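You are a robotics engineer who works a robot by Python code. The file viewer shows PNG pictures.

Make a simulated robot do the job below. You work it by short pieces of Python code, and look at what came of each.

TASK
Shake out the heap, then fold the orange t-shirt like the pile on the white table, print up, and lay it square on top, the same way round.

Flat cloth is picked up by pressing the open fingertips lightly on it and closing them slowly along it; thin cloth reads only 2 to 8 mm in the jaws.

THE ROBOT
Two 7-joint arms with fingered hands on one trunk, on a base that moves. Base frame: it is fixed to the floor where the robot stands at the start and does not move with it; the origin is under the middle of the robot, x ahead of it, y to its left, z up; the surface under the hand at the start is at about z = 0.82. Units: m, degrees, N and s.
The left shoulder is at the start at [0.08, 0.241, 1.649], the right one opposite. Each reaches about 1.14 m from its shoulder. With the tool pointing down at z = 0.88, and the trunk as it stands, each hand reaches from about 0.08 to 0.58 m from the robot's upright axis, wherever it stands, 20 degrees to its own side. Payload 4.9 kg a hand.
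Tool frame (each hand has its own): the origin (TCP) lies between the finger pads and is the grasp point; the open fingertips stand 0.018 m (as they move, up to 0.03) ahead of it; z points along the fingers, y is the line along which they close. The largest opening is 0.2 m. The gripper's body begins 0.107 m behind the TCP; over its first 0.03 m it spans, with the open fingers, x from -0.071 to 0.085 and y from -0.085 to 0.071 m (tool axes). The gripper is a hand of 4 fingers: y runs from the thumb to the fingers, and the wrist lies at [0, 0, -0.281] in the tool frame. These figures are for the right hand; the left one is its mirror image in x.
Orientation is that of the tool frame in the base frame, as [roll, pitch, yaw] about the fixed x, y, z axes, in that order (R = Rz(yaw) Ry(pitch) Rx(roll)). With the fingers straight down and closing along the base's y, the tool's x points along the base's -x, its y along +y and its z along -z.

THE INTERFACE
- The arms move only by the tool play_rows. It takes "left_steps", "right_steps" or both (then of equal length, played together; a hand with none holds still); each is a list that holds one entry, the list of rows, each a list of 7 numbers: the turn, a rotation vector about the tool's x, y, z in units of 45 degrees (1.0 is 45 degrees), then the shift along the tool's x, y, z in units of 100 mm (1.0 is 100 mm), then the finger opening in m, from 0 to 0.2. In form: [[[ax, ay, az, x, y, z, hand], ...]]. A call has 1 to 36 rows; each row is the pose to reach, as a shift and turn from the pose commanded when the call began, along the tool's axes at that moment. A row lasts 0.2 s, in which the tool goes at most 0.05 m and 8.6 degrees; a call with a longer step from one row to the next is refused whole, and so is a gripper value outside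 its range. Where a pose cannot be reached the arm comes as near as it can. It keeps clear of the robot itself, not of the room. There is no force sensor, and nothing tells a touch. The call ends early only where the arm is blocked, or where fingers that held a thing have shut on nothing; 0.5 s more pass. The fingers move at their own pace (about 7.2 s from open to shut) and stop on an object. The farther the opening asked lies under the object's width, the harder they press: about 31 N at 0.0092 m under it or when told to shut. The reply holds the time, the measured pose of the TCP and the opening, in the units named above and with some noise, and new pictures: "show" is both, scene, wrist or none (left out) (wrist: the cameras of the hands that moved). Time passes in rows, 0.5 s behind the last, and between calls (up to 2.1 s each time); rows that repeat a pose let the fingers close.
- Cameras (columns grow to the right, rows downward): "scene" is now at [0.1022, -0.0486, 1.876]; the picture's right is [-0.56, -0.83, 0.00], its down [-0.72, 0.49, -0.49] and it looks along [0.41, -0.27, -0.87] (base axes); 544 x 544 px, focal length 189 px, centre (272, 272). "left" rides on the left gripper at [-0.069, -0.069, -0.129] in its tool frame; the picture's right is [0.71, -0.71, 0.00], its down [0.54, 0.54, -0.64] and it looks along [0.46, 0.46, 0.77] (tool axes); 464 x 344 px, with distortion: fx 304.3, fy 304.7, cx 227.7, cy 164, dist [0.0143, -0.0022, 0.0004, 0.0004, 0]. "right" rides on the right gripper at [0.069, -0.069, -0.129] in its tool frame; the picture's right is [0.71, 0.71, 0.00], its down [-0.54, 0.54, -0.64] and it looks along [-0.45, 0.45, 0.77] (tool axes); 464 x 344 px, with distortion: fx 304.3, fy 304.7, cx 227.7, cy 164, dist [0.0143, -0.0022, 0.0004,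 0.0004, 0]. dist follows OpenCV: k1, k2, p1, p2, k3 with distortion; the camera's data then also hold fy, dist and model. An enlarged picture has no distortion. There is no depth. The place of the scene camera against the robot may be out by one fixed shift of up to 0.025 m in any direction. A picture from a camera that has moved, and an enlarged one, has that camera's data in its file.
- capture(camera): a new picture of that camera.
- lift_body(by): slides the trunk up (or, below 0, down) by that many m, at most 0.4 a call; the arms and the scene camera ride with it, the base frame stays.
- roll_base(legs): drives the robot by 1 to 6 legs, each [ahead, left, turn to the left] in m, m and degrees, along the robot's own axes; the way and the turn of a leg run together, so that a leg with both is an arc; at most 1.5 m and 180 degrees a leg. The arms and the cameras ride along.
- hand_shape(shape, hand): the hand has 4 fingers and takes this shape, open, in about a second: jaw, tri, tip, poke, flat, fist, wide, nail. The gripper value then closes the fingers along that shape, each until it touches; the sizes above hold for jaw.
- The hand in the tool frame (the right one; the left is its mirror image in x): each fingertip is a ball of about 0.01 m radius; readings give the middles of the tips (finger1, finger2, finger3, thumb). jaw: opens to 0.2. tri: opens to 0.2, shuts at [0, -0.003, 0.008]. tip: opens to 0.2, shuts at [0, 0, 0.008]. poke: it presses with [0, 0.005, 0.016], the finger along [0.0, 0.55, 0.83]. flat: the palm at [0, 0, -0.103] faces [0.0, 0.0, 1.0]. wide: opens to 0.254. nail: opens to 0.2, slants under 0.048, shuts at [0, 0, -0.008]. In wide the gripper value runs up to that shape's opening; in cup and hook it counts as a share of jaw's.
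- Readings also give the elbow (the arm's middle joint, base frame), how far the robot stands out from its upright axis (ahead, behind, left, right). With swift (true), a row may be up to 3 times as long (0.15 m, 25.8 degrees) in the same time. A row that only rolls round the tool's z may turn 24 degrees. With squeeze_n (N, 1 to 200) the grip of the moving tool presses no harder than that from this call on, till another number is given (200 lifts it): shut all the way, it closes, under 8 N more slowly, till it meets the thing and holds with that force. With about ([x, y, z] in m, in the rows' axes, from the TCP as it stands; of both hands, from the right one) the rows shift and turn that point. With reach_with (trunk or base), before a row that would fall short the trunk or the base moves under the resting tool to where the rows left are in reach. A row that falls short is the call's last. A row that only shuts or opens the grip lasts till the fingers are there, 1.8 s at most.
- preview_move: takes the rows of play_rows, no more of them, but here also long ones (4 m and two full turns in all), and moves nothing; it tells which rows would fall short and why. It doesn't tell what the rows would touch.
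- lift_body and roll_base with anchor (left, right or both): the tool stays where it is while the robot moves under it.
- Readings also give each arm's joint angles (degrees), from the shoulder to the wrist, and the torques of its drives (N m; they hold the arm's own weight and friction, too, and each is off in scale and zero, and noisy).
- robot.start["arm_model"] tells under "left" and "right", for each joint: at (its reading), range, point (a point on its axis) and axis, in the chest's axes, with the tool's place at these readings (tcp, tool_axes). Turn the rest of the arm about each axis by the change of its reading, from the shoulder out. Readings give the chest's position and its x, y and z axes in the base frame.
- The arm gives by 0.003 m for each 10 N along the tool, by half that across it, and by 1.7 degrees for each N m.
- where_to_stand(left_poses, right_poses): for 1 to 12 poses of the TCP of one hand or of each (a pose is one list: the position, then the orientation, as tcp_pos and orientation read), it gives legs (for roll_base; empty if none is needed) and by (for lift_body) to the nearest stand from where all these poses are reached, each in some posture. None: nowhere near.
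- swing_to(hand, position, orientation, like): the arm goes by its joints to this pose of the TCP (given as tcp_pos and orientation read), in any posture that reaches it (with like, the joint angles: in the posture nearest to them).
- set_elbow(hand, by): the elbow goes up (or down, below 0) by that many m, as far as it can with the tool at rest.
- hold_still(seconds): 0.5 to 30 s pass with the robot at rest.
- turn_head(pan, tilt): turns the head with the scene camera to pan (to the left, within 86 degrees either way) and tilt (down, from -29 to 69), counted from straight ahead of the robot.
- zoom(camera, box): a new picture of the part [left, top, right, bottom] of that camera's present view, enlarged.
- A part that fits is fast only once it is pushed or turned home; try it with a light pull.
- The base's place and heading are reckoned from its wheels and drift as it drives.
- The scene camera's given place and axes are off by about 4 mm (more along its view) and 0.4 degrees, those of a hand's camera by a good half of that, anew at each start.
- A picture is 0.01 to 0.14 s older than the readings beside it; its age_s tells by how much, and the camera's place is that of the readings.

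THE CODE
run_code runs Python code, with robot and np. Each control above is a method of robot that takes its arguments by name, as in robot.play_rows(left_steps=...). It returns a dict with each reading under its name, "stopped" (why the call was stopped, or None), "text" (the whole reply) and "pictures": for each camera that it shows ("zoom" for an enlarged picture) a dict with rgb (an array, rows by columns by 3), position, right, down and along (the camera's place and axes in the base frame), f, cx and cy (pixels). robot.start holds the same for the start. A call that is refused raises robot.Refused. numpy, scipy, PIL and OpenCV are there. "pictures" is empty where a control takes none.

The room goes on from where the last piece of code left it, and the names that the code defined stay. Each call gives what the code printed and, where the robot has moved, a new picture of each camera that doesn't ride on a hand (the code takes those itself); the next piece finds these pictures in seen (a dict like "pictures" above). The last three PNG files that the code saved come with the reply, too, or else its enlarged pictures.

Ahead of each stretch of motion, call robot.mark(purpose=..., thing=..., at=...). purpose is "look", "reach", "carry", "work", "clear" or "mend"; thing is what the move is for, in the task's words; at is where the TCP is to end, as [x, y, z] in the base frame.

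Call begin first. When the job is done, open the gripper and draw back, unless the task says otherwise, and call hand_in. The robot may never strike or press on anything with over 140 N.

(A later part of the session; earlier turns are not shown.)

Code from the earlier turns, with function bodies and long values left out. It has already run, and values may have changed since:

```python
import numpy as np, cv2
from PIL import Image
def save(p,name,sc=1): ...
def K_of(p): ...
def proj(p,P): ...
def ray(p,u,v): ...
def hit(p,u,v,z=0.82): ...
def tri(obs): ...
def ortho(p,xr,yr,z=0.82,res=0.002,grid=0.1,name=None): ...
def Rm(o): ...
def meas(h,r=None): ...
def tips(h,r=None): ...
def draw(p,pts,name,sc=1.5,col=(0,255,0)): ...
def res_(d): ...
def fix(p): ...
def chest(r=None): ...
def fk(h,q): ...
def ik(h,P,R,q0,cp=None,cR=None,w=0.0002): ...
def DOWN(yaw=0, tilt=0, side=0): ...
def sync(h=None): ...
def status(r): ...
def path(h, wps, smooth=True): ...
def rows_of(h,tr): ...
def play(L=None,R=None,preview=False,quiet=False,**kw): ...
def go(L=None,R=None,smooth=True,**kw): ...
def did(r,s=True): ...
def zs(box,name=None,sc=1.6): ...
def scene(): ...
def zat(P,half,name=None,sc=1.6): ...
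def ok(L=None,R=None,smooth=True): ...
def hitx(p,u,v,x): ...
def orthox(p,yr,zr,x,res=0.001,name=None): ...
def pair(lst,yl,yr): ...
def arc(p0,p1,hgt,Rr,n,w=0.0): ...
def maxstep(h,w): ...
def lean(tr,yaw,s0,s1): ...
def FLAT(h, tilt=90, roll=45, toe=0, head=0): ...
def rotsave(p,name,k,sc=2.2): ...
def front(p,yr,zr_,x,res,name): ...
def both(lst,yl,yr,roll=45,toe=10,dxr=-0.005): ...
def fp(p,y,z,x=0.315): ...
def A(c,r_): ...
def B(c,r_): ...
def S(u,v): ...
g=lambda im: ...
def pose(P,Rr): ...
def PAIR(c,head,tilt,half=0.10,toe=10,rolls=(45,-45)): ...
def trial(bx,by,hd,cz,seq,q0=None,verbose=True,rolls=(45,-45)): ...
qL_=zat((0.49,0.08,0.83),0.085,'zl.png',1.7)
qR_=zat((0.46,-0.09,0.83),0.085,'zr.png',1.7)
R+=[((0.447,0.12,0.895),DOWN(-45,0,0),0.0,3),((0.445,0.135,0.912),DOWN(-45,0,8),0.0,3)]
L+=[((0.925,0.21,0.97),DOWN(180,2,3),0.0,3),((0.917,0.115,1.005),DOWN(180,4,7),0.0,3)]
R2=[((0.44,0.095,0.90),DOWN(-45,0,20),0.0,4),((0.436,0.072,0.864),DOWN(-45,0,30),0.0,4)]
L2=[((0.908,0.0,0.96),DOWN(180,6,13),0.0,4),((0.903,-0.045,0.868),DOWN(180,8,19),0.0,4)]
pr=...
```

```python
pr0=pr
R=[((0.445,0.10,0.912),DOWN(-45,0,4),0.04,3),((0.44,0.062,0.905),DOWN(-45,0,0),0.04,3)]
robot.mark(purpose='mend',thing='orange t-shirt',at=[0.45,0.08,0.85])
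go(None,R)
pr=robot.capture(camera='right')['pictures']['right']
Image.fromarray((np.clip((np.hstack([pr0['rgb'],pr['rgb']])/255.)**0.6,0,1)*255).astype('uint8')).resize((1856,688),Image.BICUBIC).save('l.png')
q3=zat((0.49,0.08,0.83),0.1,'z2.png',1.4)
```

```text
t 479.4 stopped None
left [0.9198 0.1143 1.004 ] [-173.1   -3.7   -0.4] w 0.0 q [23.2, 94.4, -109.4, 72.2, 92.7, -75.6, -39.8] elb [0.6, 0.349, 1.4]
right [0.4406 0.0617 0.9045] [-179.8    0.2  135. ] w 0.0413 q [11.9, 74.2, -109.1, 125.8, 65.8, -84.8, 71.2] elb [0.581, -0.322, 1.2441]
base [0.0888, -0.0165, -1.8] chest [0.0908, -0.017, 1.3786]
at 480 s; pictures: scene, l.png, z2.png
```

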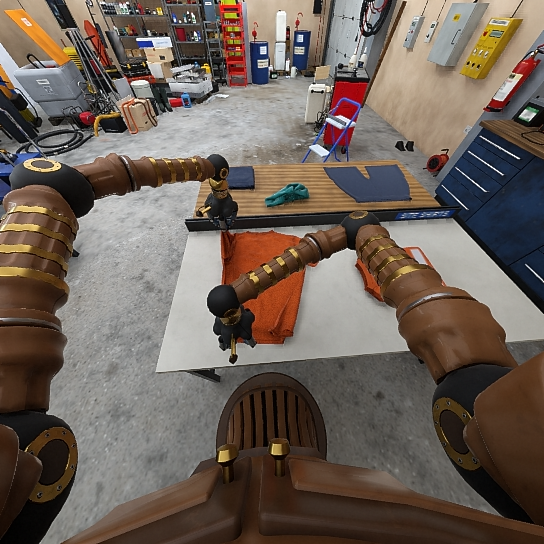

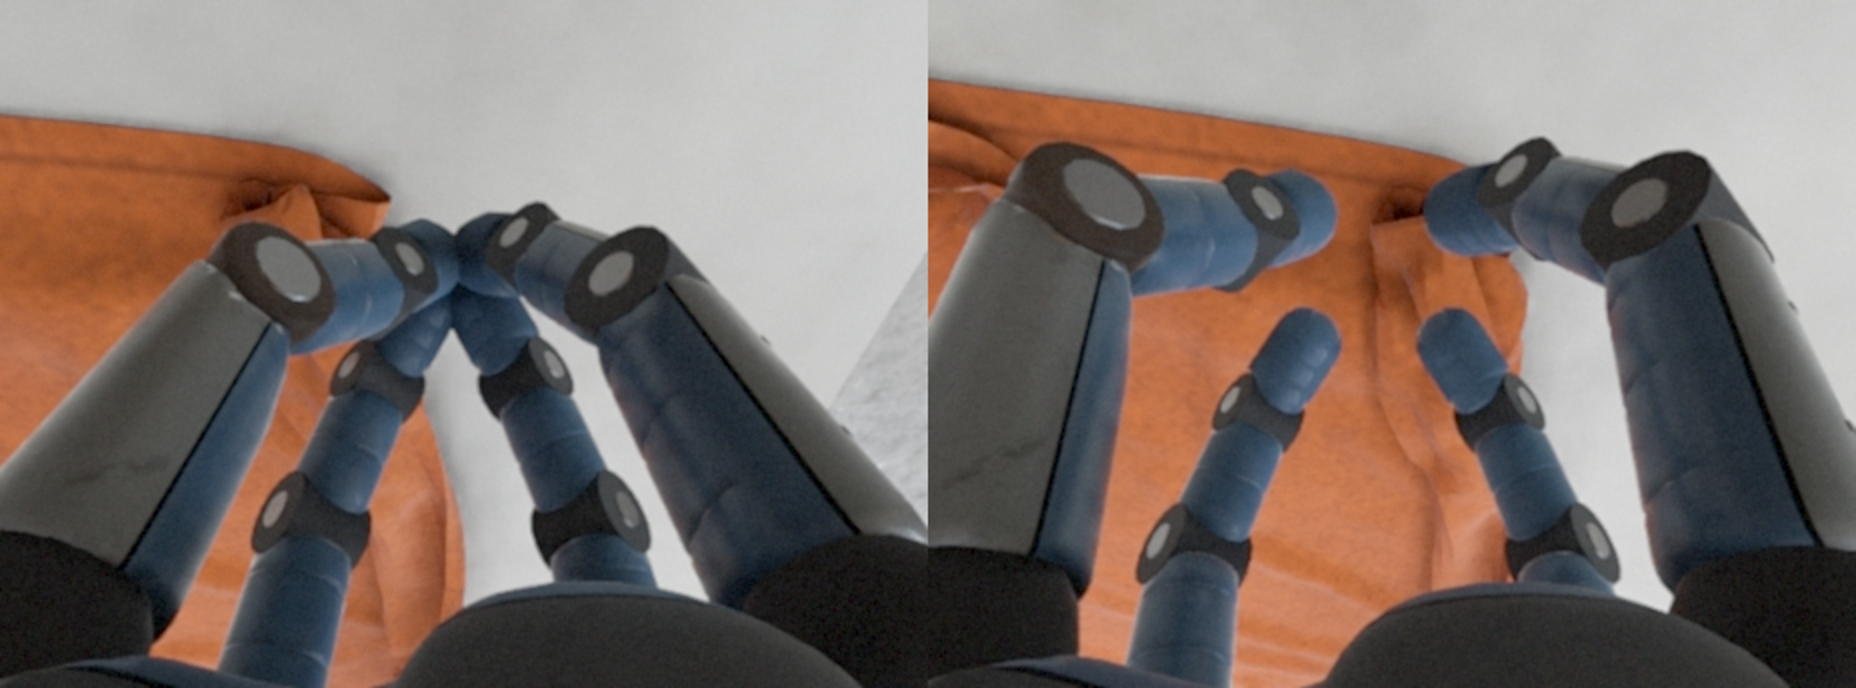

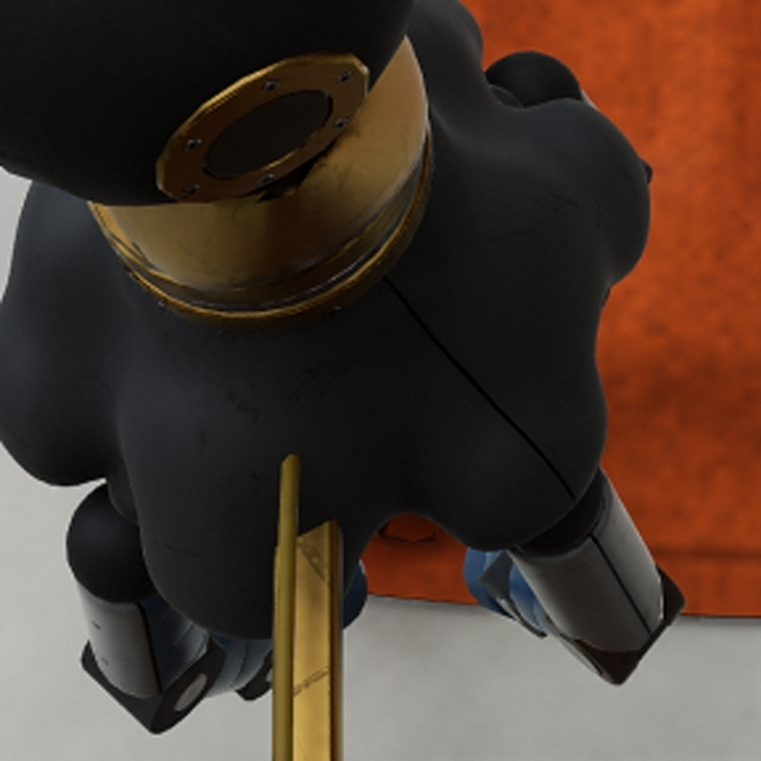

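```python
print(tri([(pr0,222/2,220/2),(pr,(1372-928)/2,228/2)]),hit(pr0,303/2,186/2,0.845),hit(pr0,303/2,186/2,0.852))
R=[((0.454,0.078,0.872),DOWN(-45,0),0.04,3),((0.455,0.08,0.849),None,0.04,2),(None,None,0.0,3),((0.449,0.105,0.89),None,0.0,3)]
go(None,R)
pr=robot.capture(camera='right')['pictures']['right']
im=pr['rgb'].astype(float)/255;Image.fromarray((np.clip(im**0.6,0,1)*255).astype('uint8')).resize((1160,860),Image.BICUBIC).save('r.png')
q3=zat((0.52,0.08,0.83),0.16,'z2.png',1.4)
```

```text
(array([0.46242446, 0.05711438, 0.83001202]), [np.float64(0.0009228180771063202), np.float64(0.0009228180771061732)]) [0.44230257 0.09077067 0.845     ] [0.4388566  0.09170987 0.852     ]
t 484.3 stopped None
left [0.9199 0.1145 1.0039] [-173.1   -3.7   -0.4] w 0.0 q [23.1, 94.4, -109.4, 72.2, 92.6, -75.6, -39.8] elb [0.6, 0.349, 1.4]
right [0.4492 0.1052 0.8894] [-179.8    0.2  135. ] w 0.0 q [6.5, 72.5, -107.7, 119.0, 65.9, -84.1, 70.0] elb [0.581, -0.281, 1.233]
base [0.0888, -0.0164, -1.8] chest [0.0909, -0.0166, 1.3795]
at 485 s; pictures: scene, r.png, z2.png
```

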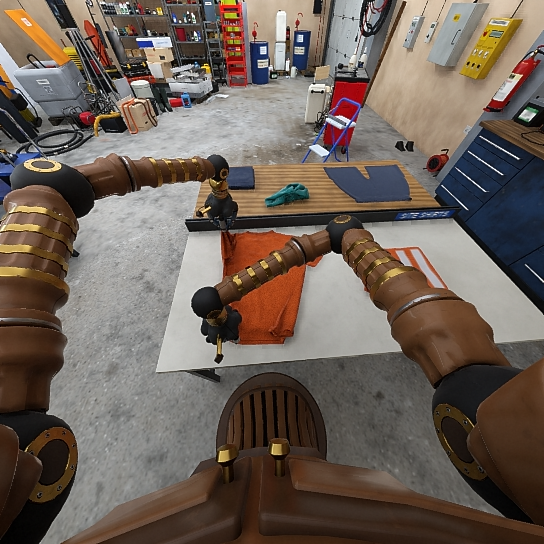

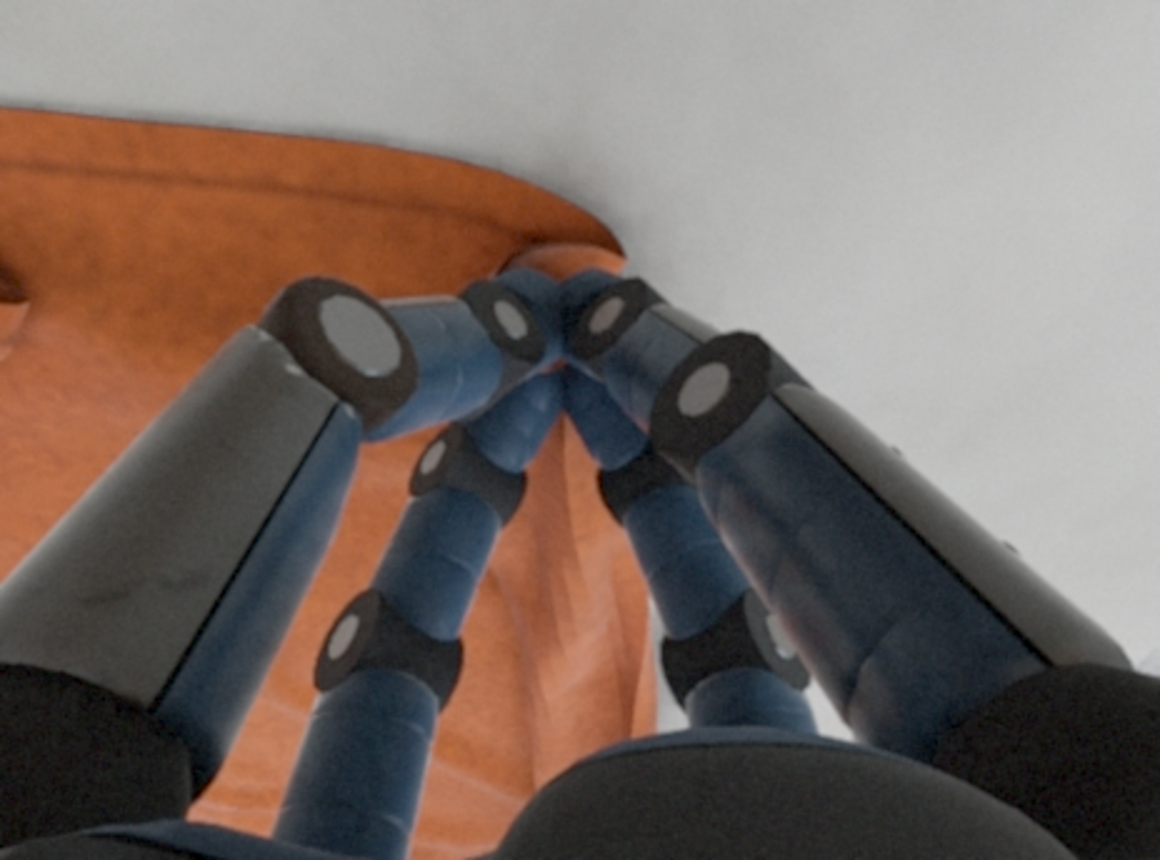

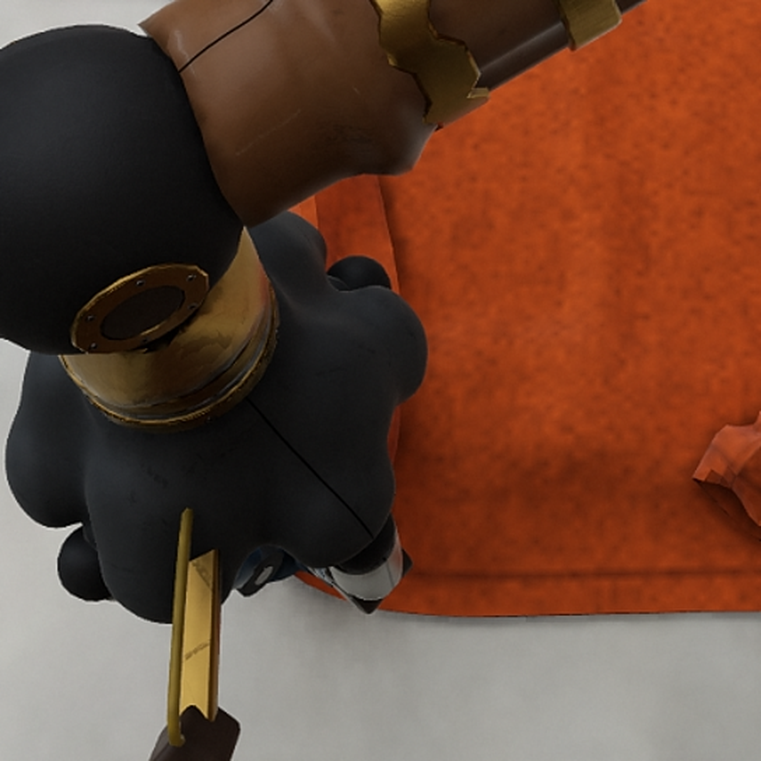

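```python
R=[((0.446,0.118,0.91),DOWN(-45,0,8),0.0,2),((0.44,0.09,0.90),DOWN(-45,0,20),0.0,3),((0.436,0.070,0.864),DOWN(-45,0,30),0.0,4)]
L=[((0.915,0.085,1.012),DOWN(180,4,9),0.0,2),((0.908,0.0,0.96),DOWN(180,6,13),0.0,3),((0.903,-0.045,0.868),DOWN(180,8,19),0.0,4)]
print(maxstep('left',L))
if ok(L,R):
    robot.mark(purpose='work',thing='orange t-shirt',at=[0.903,-0.045,0.868])
    go(L,R)
    q=zat((0.72,-0.03,0.83),0.42,'z.png',1.8)
    ortho(q,(0.3,1.1),(-0.45,0.35),z=0.828,res=0.0008,grid=0.05,name='o.png')
    pl=robot.capture(camera='left')['pictures']['left'];pr=robot.capture(camera='right')['pictures']['right']
    Image.fromarray((np.clip((np.hstack([pl['rgb'],pr['rgb']])/255.)**0.75,0,1)*255).astype('uint8')).resize((1392,516),Image.BICUBIC).save('l.png')
```

```text
0.03903470249478126
every row is in reach
left fingertips at the last pose, as now bent (base frame): [[0.895, -0.045, 0.856], [0.908, -0.052, 0.853], [0.92, -0.046, 0.859], [0.907, -0.033, 0.862]]
right fingertips at the last pose, as now bent (base frame): [[0.43, 0.08, 0.855], [0.446, 0.082, 0.858], [0.447, 0.067, 0.849], [0.429, 0.068, 0.852]]
t 487.4 stopped None
left [ 0.9062 -0.0475  0.8669] [-160.7   -7.7   -2.5] w 0.0 q [-3.7, 82.2, -116.2, 49.4, 83.1, -76.5, -31.1] elb [0.605, 0.144, 1.3]
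right [0.4363 0.0689 0.8633] [157.9 -20.8 138.9] w 0.0 q [36.3, 65.0, -122.5, 131.6, 42.2, -56.3, 60.7] elb [0.491, -0.476, 1.169]
base [0.0888, -0.0165, -1.8] chest [0.0905, -0.0195, 1.3786]
at 488 s; pictures: scene, z.png, o.png, l.png
```

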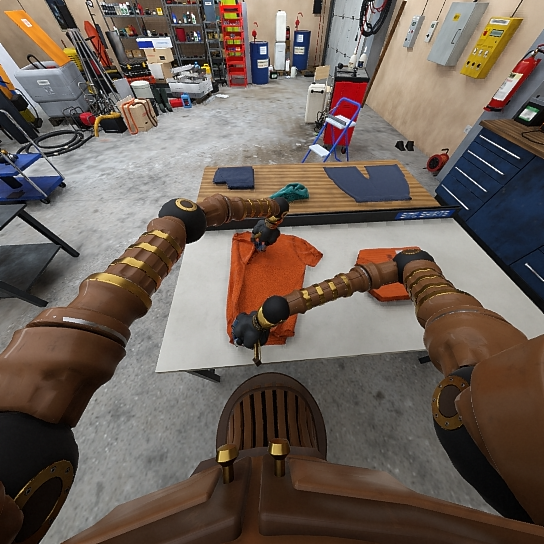

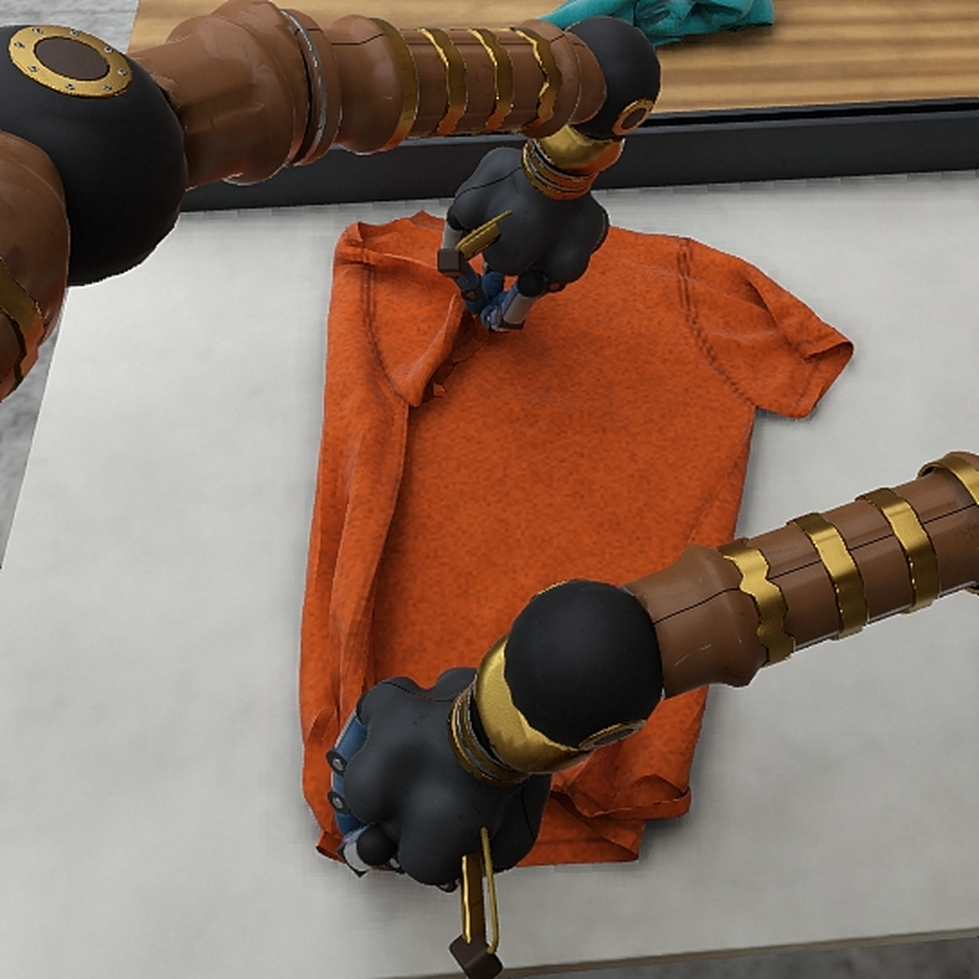

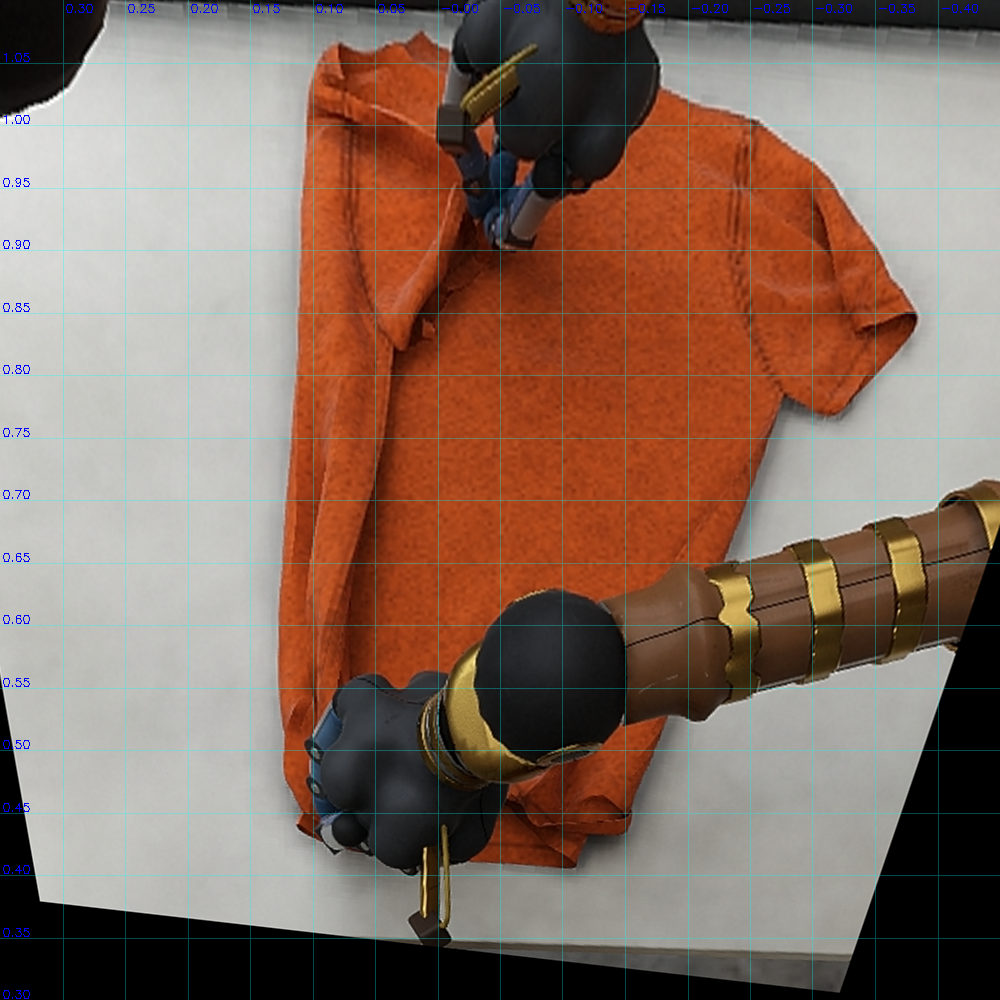

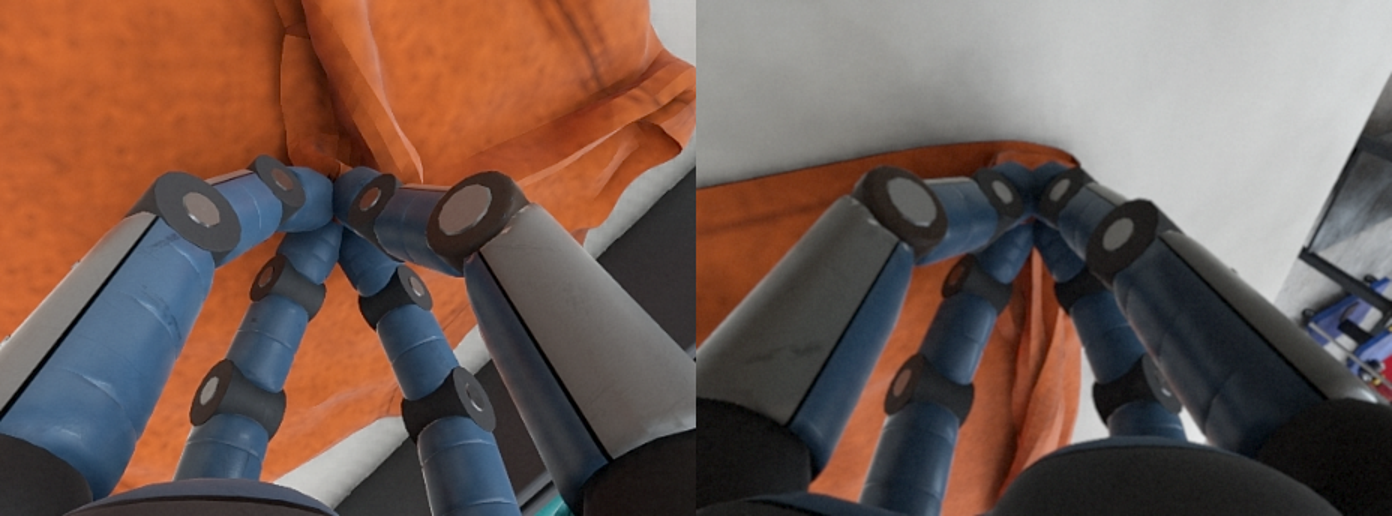

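```python
R=[((0.43,0.052,0.87),None,0.0,3),((0.427,0.043,0.863),None,0.0,3)]
L=[((0.905,-0.072,0.876),None,0.0,3),((0.907,-0.088,0.866),None,0.0,3)]
if ok(L,R):
    go(L,R)
    q=zat((0.72,-0.03,0.83),0.42,'z.png',1.8)
    ortho(q,(0.3,1.1),(-0.45,0.35),z=0.828,res=0.0008,grid=0.05,name='o.png')
    pl=robot.capture(camera='left')['pictures']['left'];pr=robot.capture(camera='right')['pictures']['right']
    Image.fromarray((np.clip((np.hstack([pl['rgb'],pr['rgb']])/255.)**0.75,0,1)*255).astype('uint8')).resize((1392,516),Image.BICUBIC).save('l.png')
```

```text
every row is in reach
left fingertips at the last pose, as now bent (base frame): [[0.899, -0.088, 0.854], [0.912, -0.095, 0.851], [0.924, -0.089, 0.857], [0.911, -0.076, 0.859]]
right fingertips at the last pose, as now bent (base frame): [[0.422, 0.054, 0.855], [0.437, 0.055, 0.857], [0.438, 0.04, 0.848], [0.42, 0.041, 0.851]]
t 490.1 stopped None
left [ 0.91   -0.087   0.8652] [-160.7   -7.7   -2.5] w 0.0 q [-10.4, 80.5, -115.5, 39.5, 85.0, -76.9, -34.5] elb [0.591, 0.094, 1.287]
right [0.4275 0.0429 0.8624] [157.9 -20.8 138.9] w 0.0 q [40.2, 66.1, -125.2, 134.0, 41.1, -55.3, 59.9] elb [0.477, -0.502, 1.175]
base [0.0888, -0.0165, -1.8] chest [0.0903, -0.0195, 1.378]
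at 490 s; pictures: scene, z.png, o.png, l.png
```

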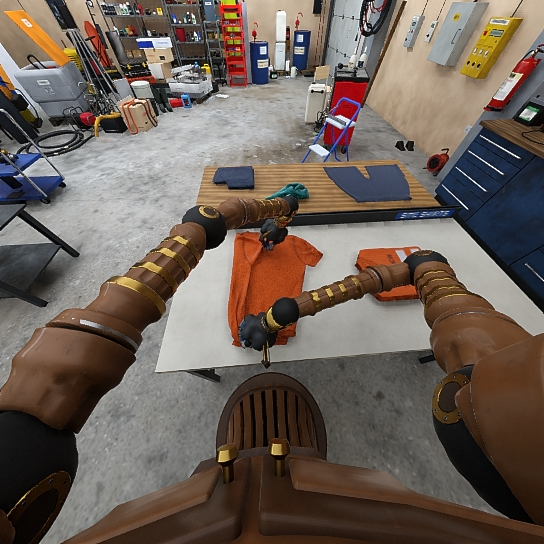

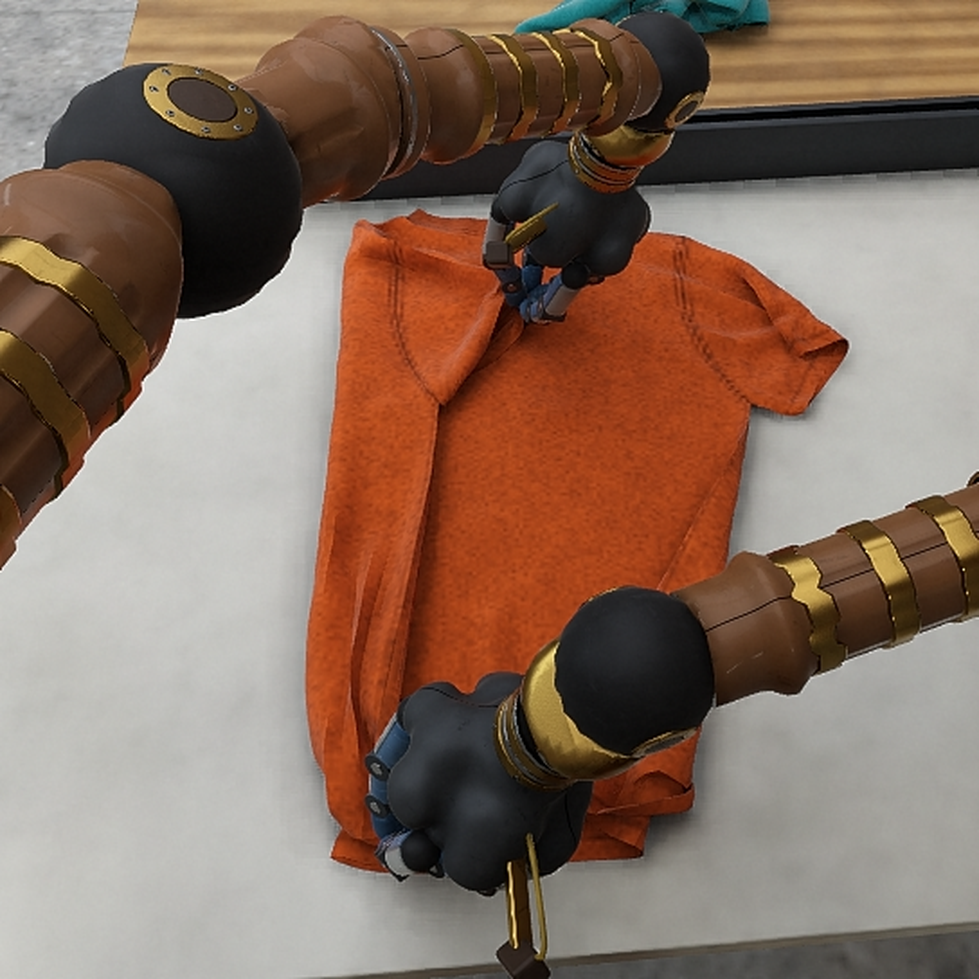

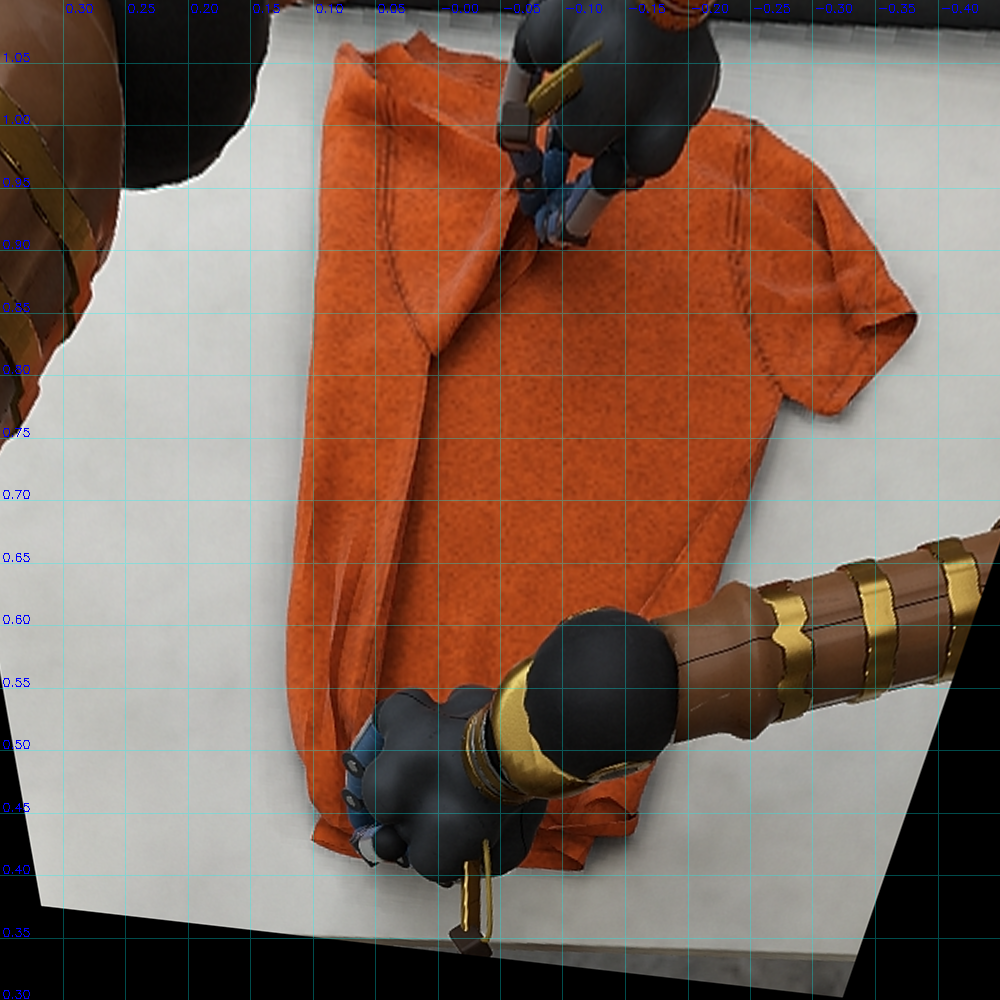

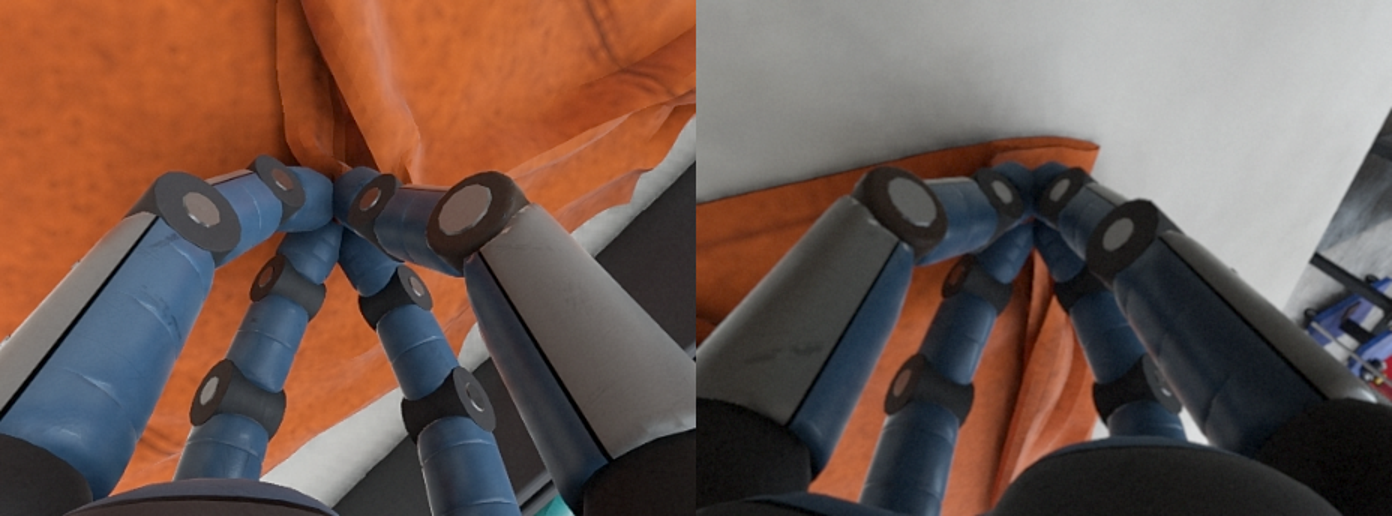

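```python
L=[((0.907,-0.096,0.868),None,0.03,3),((0.905,-0.10,0.915),DOWN(180,6,12),0.04,3),((0.80,0.0,0.97),DOWN(185,0,0),0.04,5),((0.62,0.08,0.97),DOWN(200,0,0),0.04,6),((0.47,-0.03,0.925),DOWN(225,0,0),0.04,6)]
R=[((0.427,0.038,0.865),None,0.03,3),((0.43,0.03,0.905),DOWN(-45,0,20),0.04,3),((0.53,-0.12,0.96),DOWN(-30,0,0),0.04,5),((0.70,-0.30,0.96),DOWN(-10,0,0),0.04,6),((0.825,-0.35,0.91),DOWN(0,0,0),0.04,6)]
tl,tr=path('left',L),path('right',R);print(maxstep('left',L),maxstep('right',R),np.round([np.linalg.norm(a[0][:2]-b[0][:2]) for a,b in zip(tl,tr)],2))
if ok(L,R) and max(maxstep('left',L),maxstep('right',R))<0.0499:
    robot.mark(purpose='reach',thing='orange t-shirt',at=[0.845,-0.35,0.847])
    go(L,R)
    q=zat((0.72,-0.1,0.83),0.42,'z.png',1.8)
    ortho(q,(0.3,1.1),(-0.45,0.35),z=0.828,res=0.0008,grid=0.05,name='o.png')
    pl=robot.capture(camera='left')['pictures']['left'];pr=robot.capture(camera='right')['pictures']['right']
    Image.fromarray((np.clip((np.hstack([pl['rgb'],pr['rgb']])/255.)**0.75,0,1)*255).astype('uint8')).resize((1856,688),Image.BICUBIC).save('l.png')
```

```text
0.040827277553805795 0.0472284720748096 [0.5  0.5  0.5  0.5  0.5  0.49 0.47 0.43 0.38 0.33 0.3  0.28 0.27 0.29
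 0.32 0.36 0.39 0.41 0.43 0.45 0.46 0.47 0.48]
every row is in reach
left fingertips at the last pose, as now bent (base frame): [[0.467, -0.041, 0.914], [0.481, -0.037, 0.912], [0.485, -0.024, 0.914], [0.466, -0.024, 0.914]]
right fingertips at the last pose, as now bent (base frame): [[0.817, -0.35, 0.898], [0.826, -0.338, 0.899], [0.839, -0.349, 0.899], [0.825, -0.36, 0.901]]
t 495.2 stopped None
left [ 0.4716 -0.0289  0.9248] [ 1.798e+02 -1.000e-01  4.470e+01] w 0.04 q [23.2, 84.7, -114.2, 132.7, 68.7, -76.3, 69.5] elb [0.596, 0.35, 1.32]
right [ 0.8247 -0.3501  0.9093] [1.800e+02 1.000e-01 1.798e+02] w 0.0403 q [44.2, 89.1, -113.1, 84.6, 91.0, -66.7, -50.9] elb [0.496, -0.554, 1.355]
base [0.0888, -0.0165, -1.8] chest [0.09, -0.019, 1.3777]
at 495 s; pictures: scene, z.png, o.png, l.png
```

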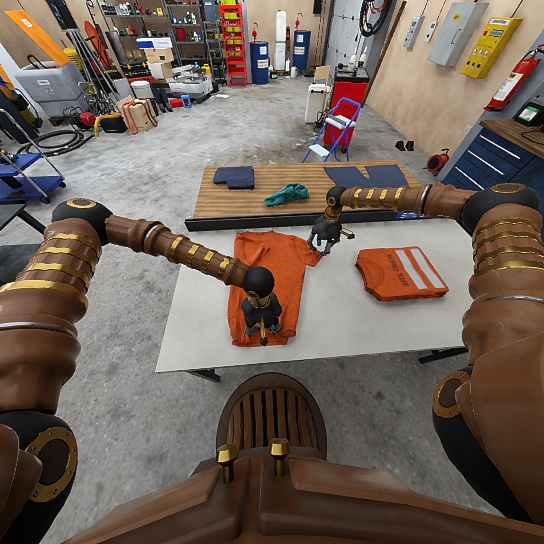

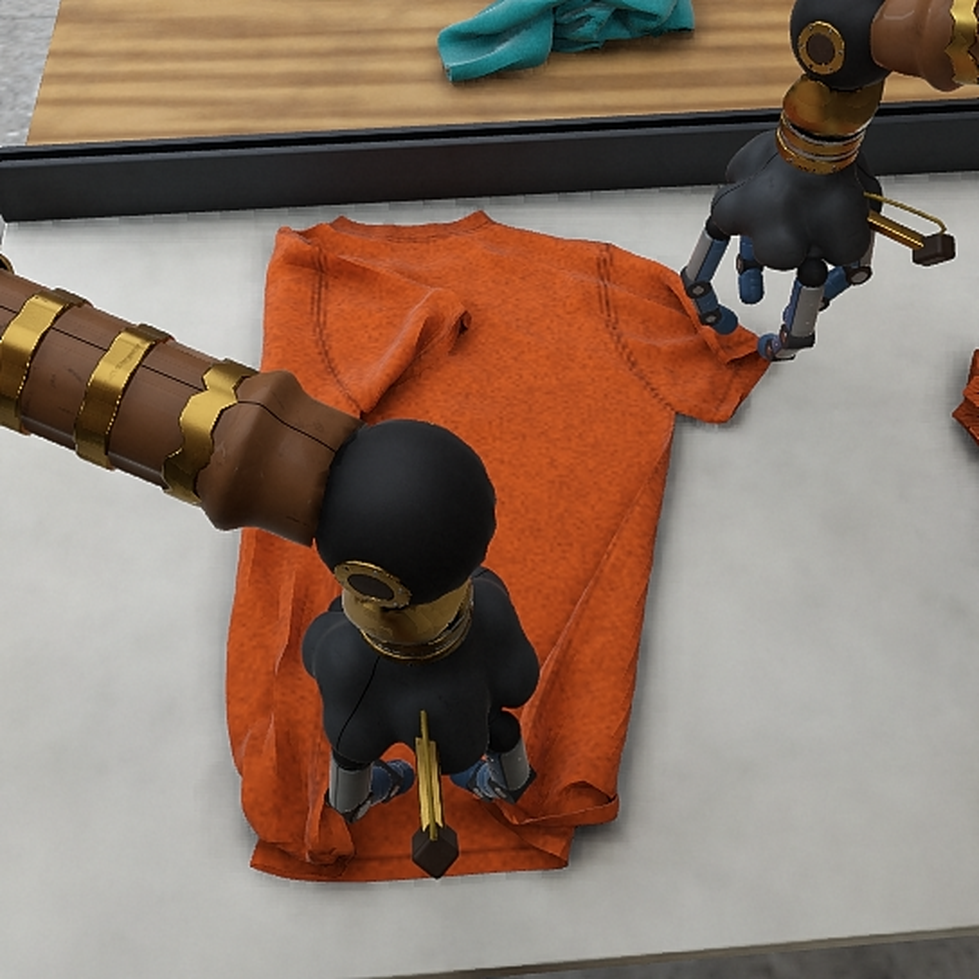

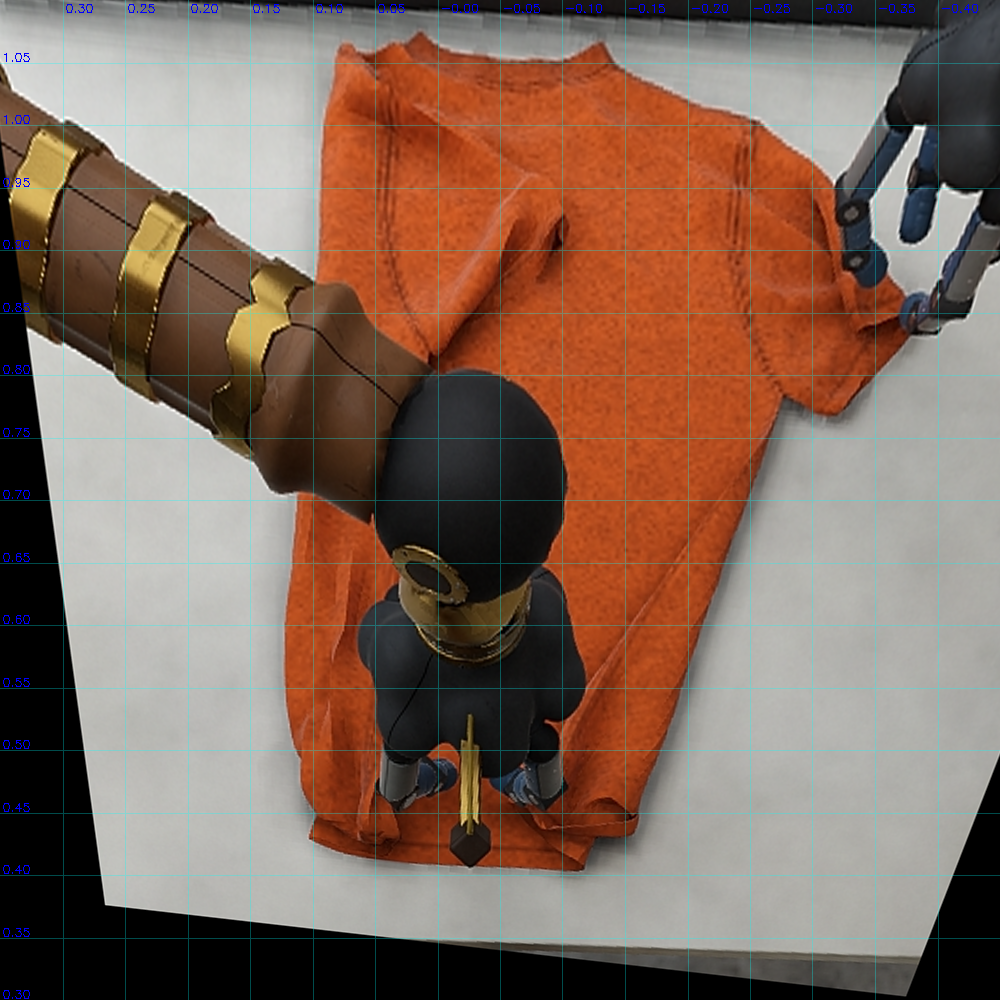

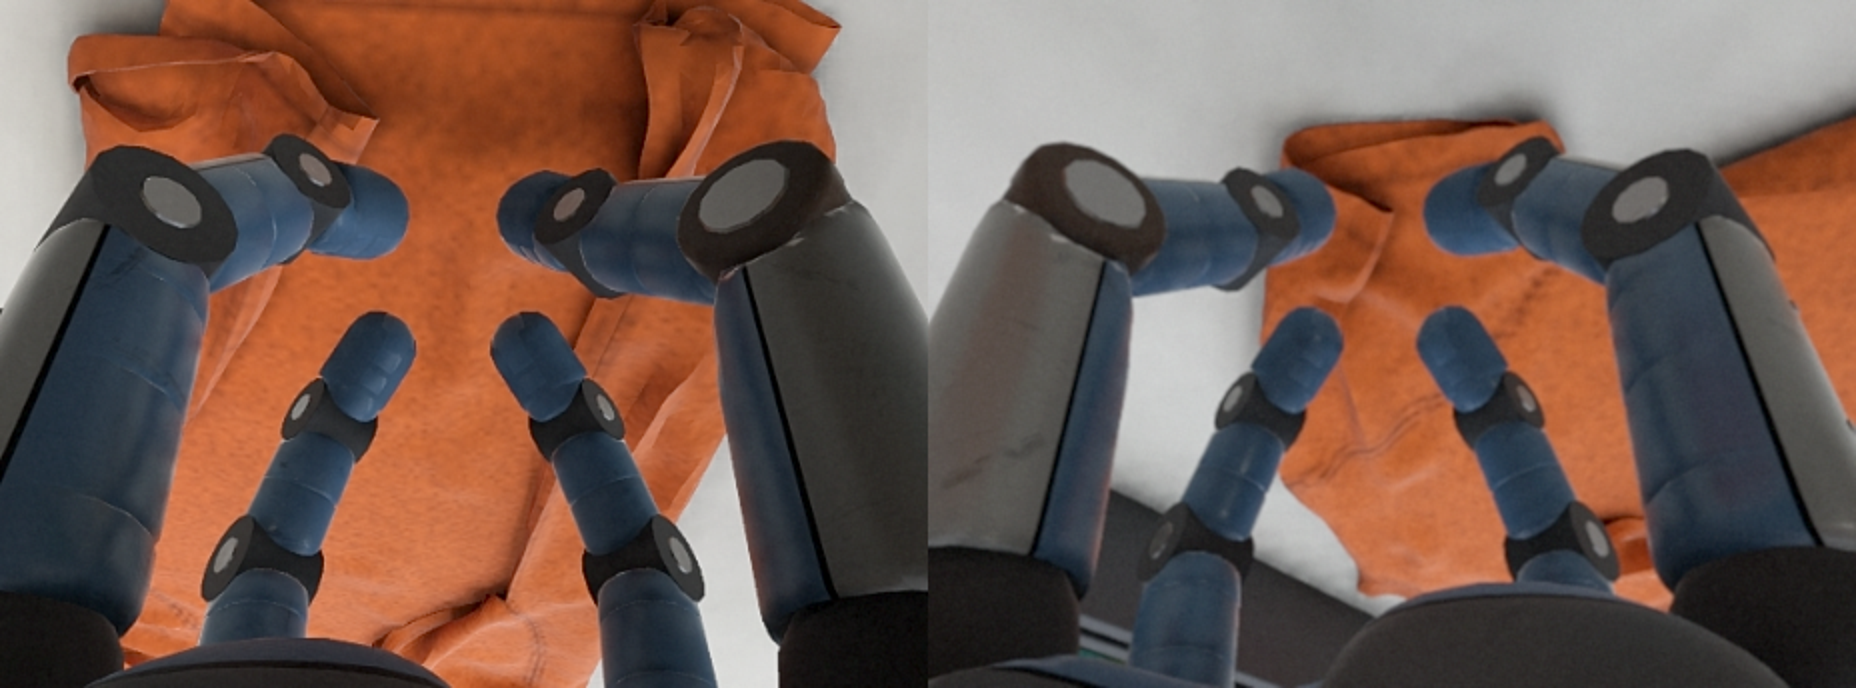

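```python
print(hit(pl,378/2,120/2,0.84),hit(pl,378/2,120/2,0.85),hit(qR_,213/1.7,467/1.7,0.845))
L=[((0.46,-0.064,0.875),DOWN(225,0),0.04,4),((0.459,-0.065,0.848),None,0.04,2),(None,None,0.0,3),((0.45,-0.085,0.885),DOWN(225,0,-3),0.0,3)]
R=[((0.845,-0.36,0.872),DOWN(0,0),0.04,4),((0.846,-0.36,0.843),None,0.04,2),(None,None,0.0,3),((0.85,-0.335,0.90),DOWN(0,0,-3),0.0,3)]
if ok(L,R):
    go(L,R)
    q=zat((0.68,-0.12,0.83),0.36,'z.png',1.8)
    pl=robot.capture(camera='left')['pictures']['left'];pr=robot.capture(camera='right')['pictures']['right']
    Image.fromarray((np.clip((np.hstack([pl['rgb'],pr['rgb']])/255.)**0.75,0,1)*255).astype('uint8')).resize((1856,688),Image.BICUBIC).save('l.png')
```

```text
[ 0.45717766 -0.05620498  0.84      ] [ 0.45327034 -0.0548817   0.85      ] [ 0.4587738  -0.04337865  0.845     ]
every row is in reach
left fingertips at the last pose, as now bent (base frame): [[0.432, -0.107, 0.876], [0.474, -0.106, 0.876], [0.474, -0.064, 0.874], [0.432, -0.065, 0.874]]
right fingertips at the last pose, as now bent (base frame): [[0.82, -0.336, 0.892], [0.85, -0.306, 0.89], [0.88, -0.336, 0.892], [0.85, -0.366, 0.893]]
t 500.9 stopped None
left [ 0.4518 -0.0843  0.8842] [177.8   2.1  45.1] w 0.0 q [17.1, 78.9, -116.0, 128.1, 62.8, -74.6, 73.5] elb [0.599, 0.302, 1.275]
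right [ 0.8503 -0.3351  0.9001] [-177.    0. -180.] w 0.0 q [38.7, 88.6, -114.3, 79.0, 90.7, -67.6, -50.6] elb [0.522, -0.521, 1.351]
base [0.0888, -0.0165, -1.8] chest [0.0905, -0.0194, 1.3784]
at 501 s; pictures: scene, z.png, l.png
```

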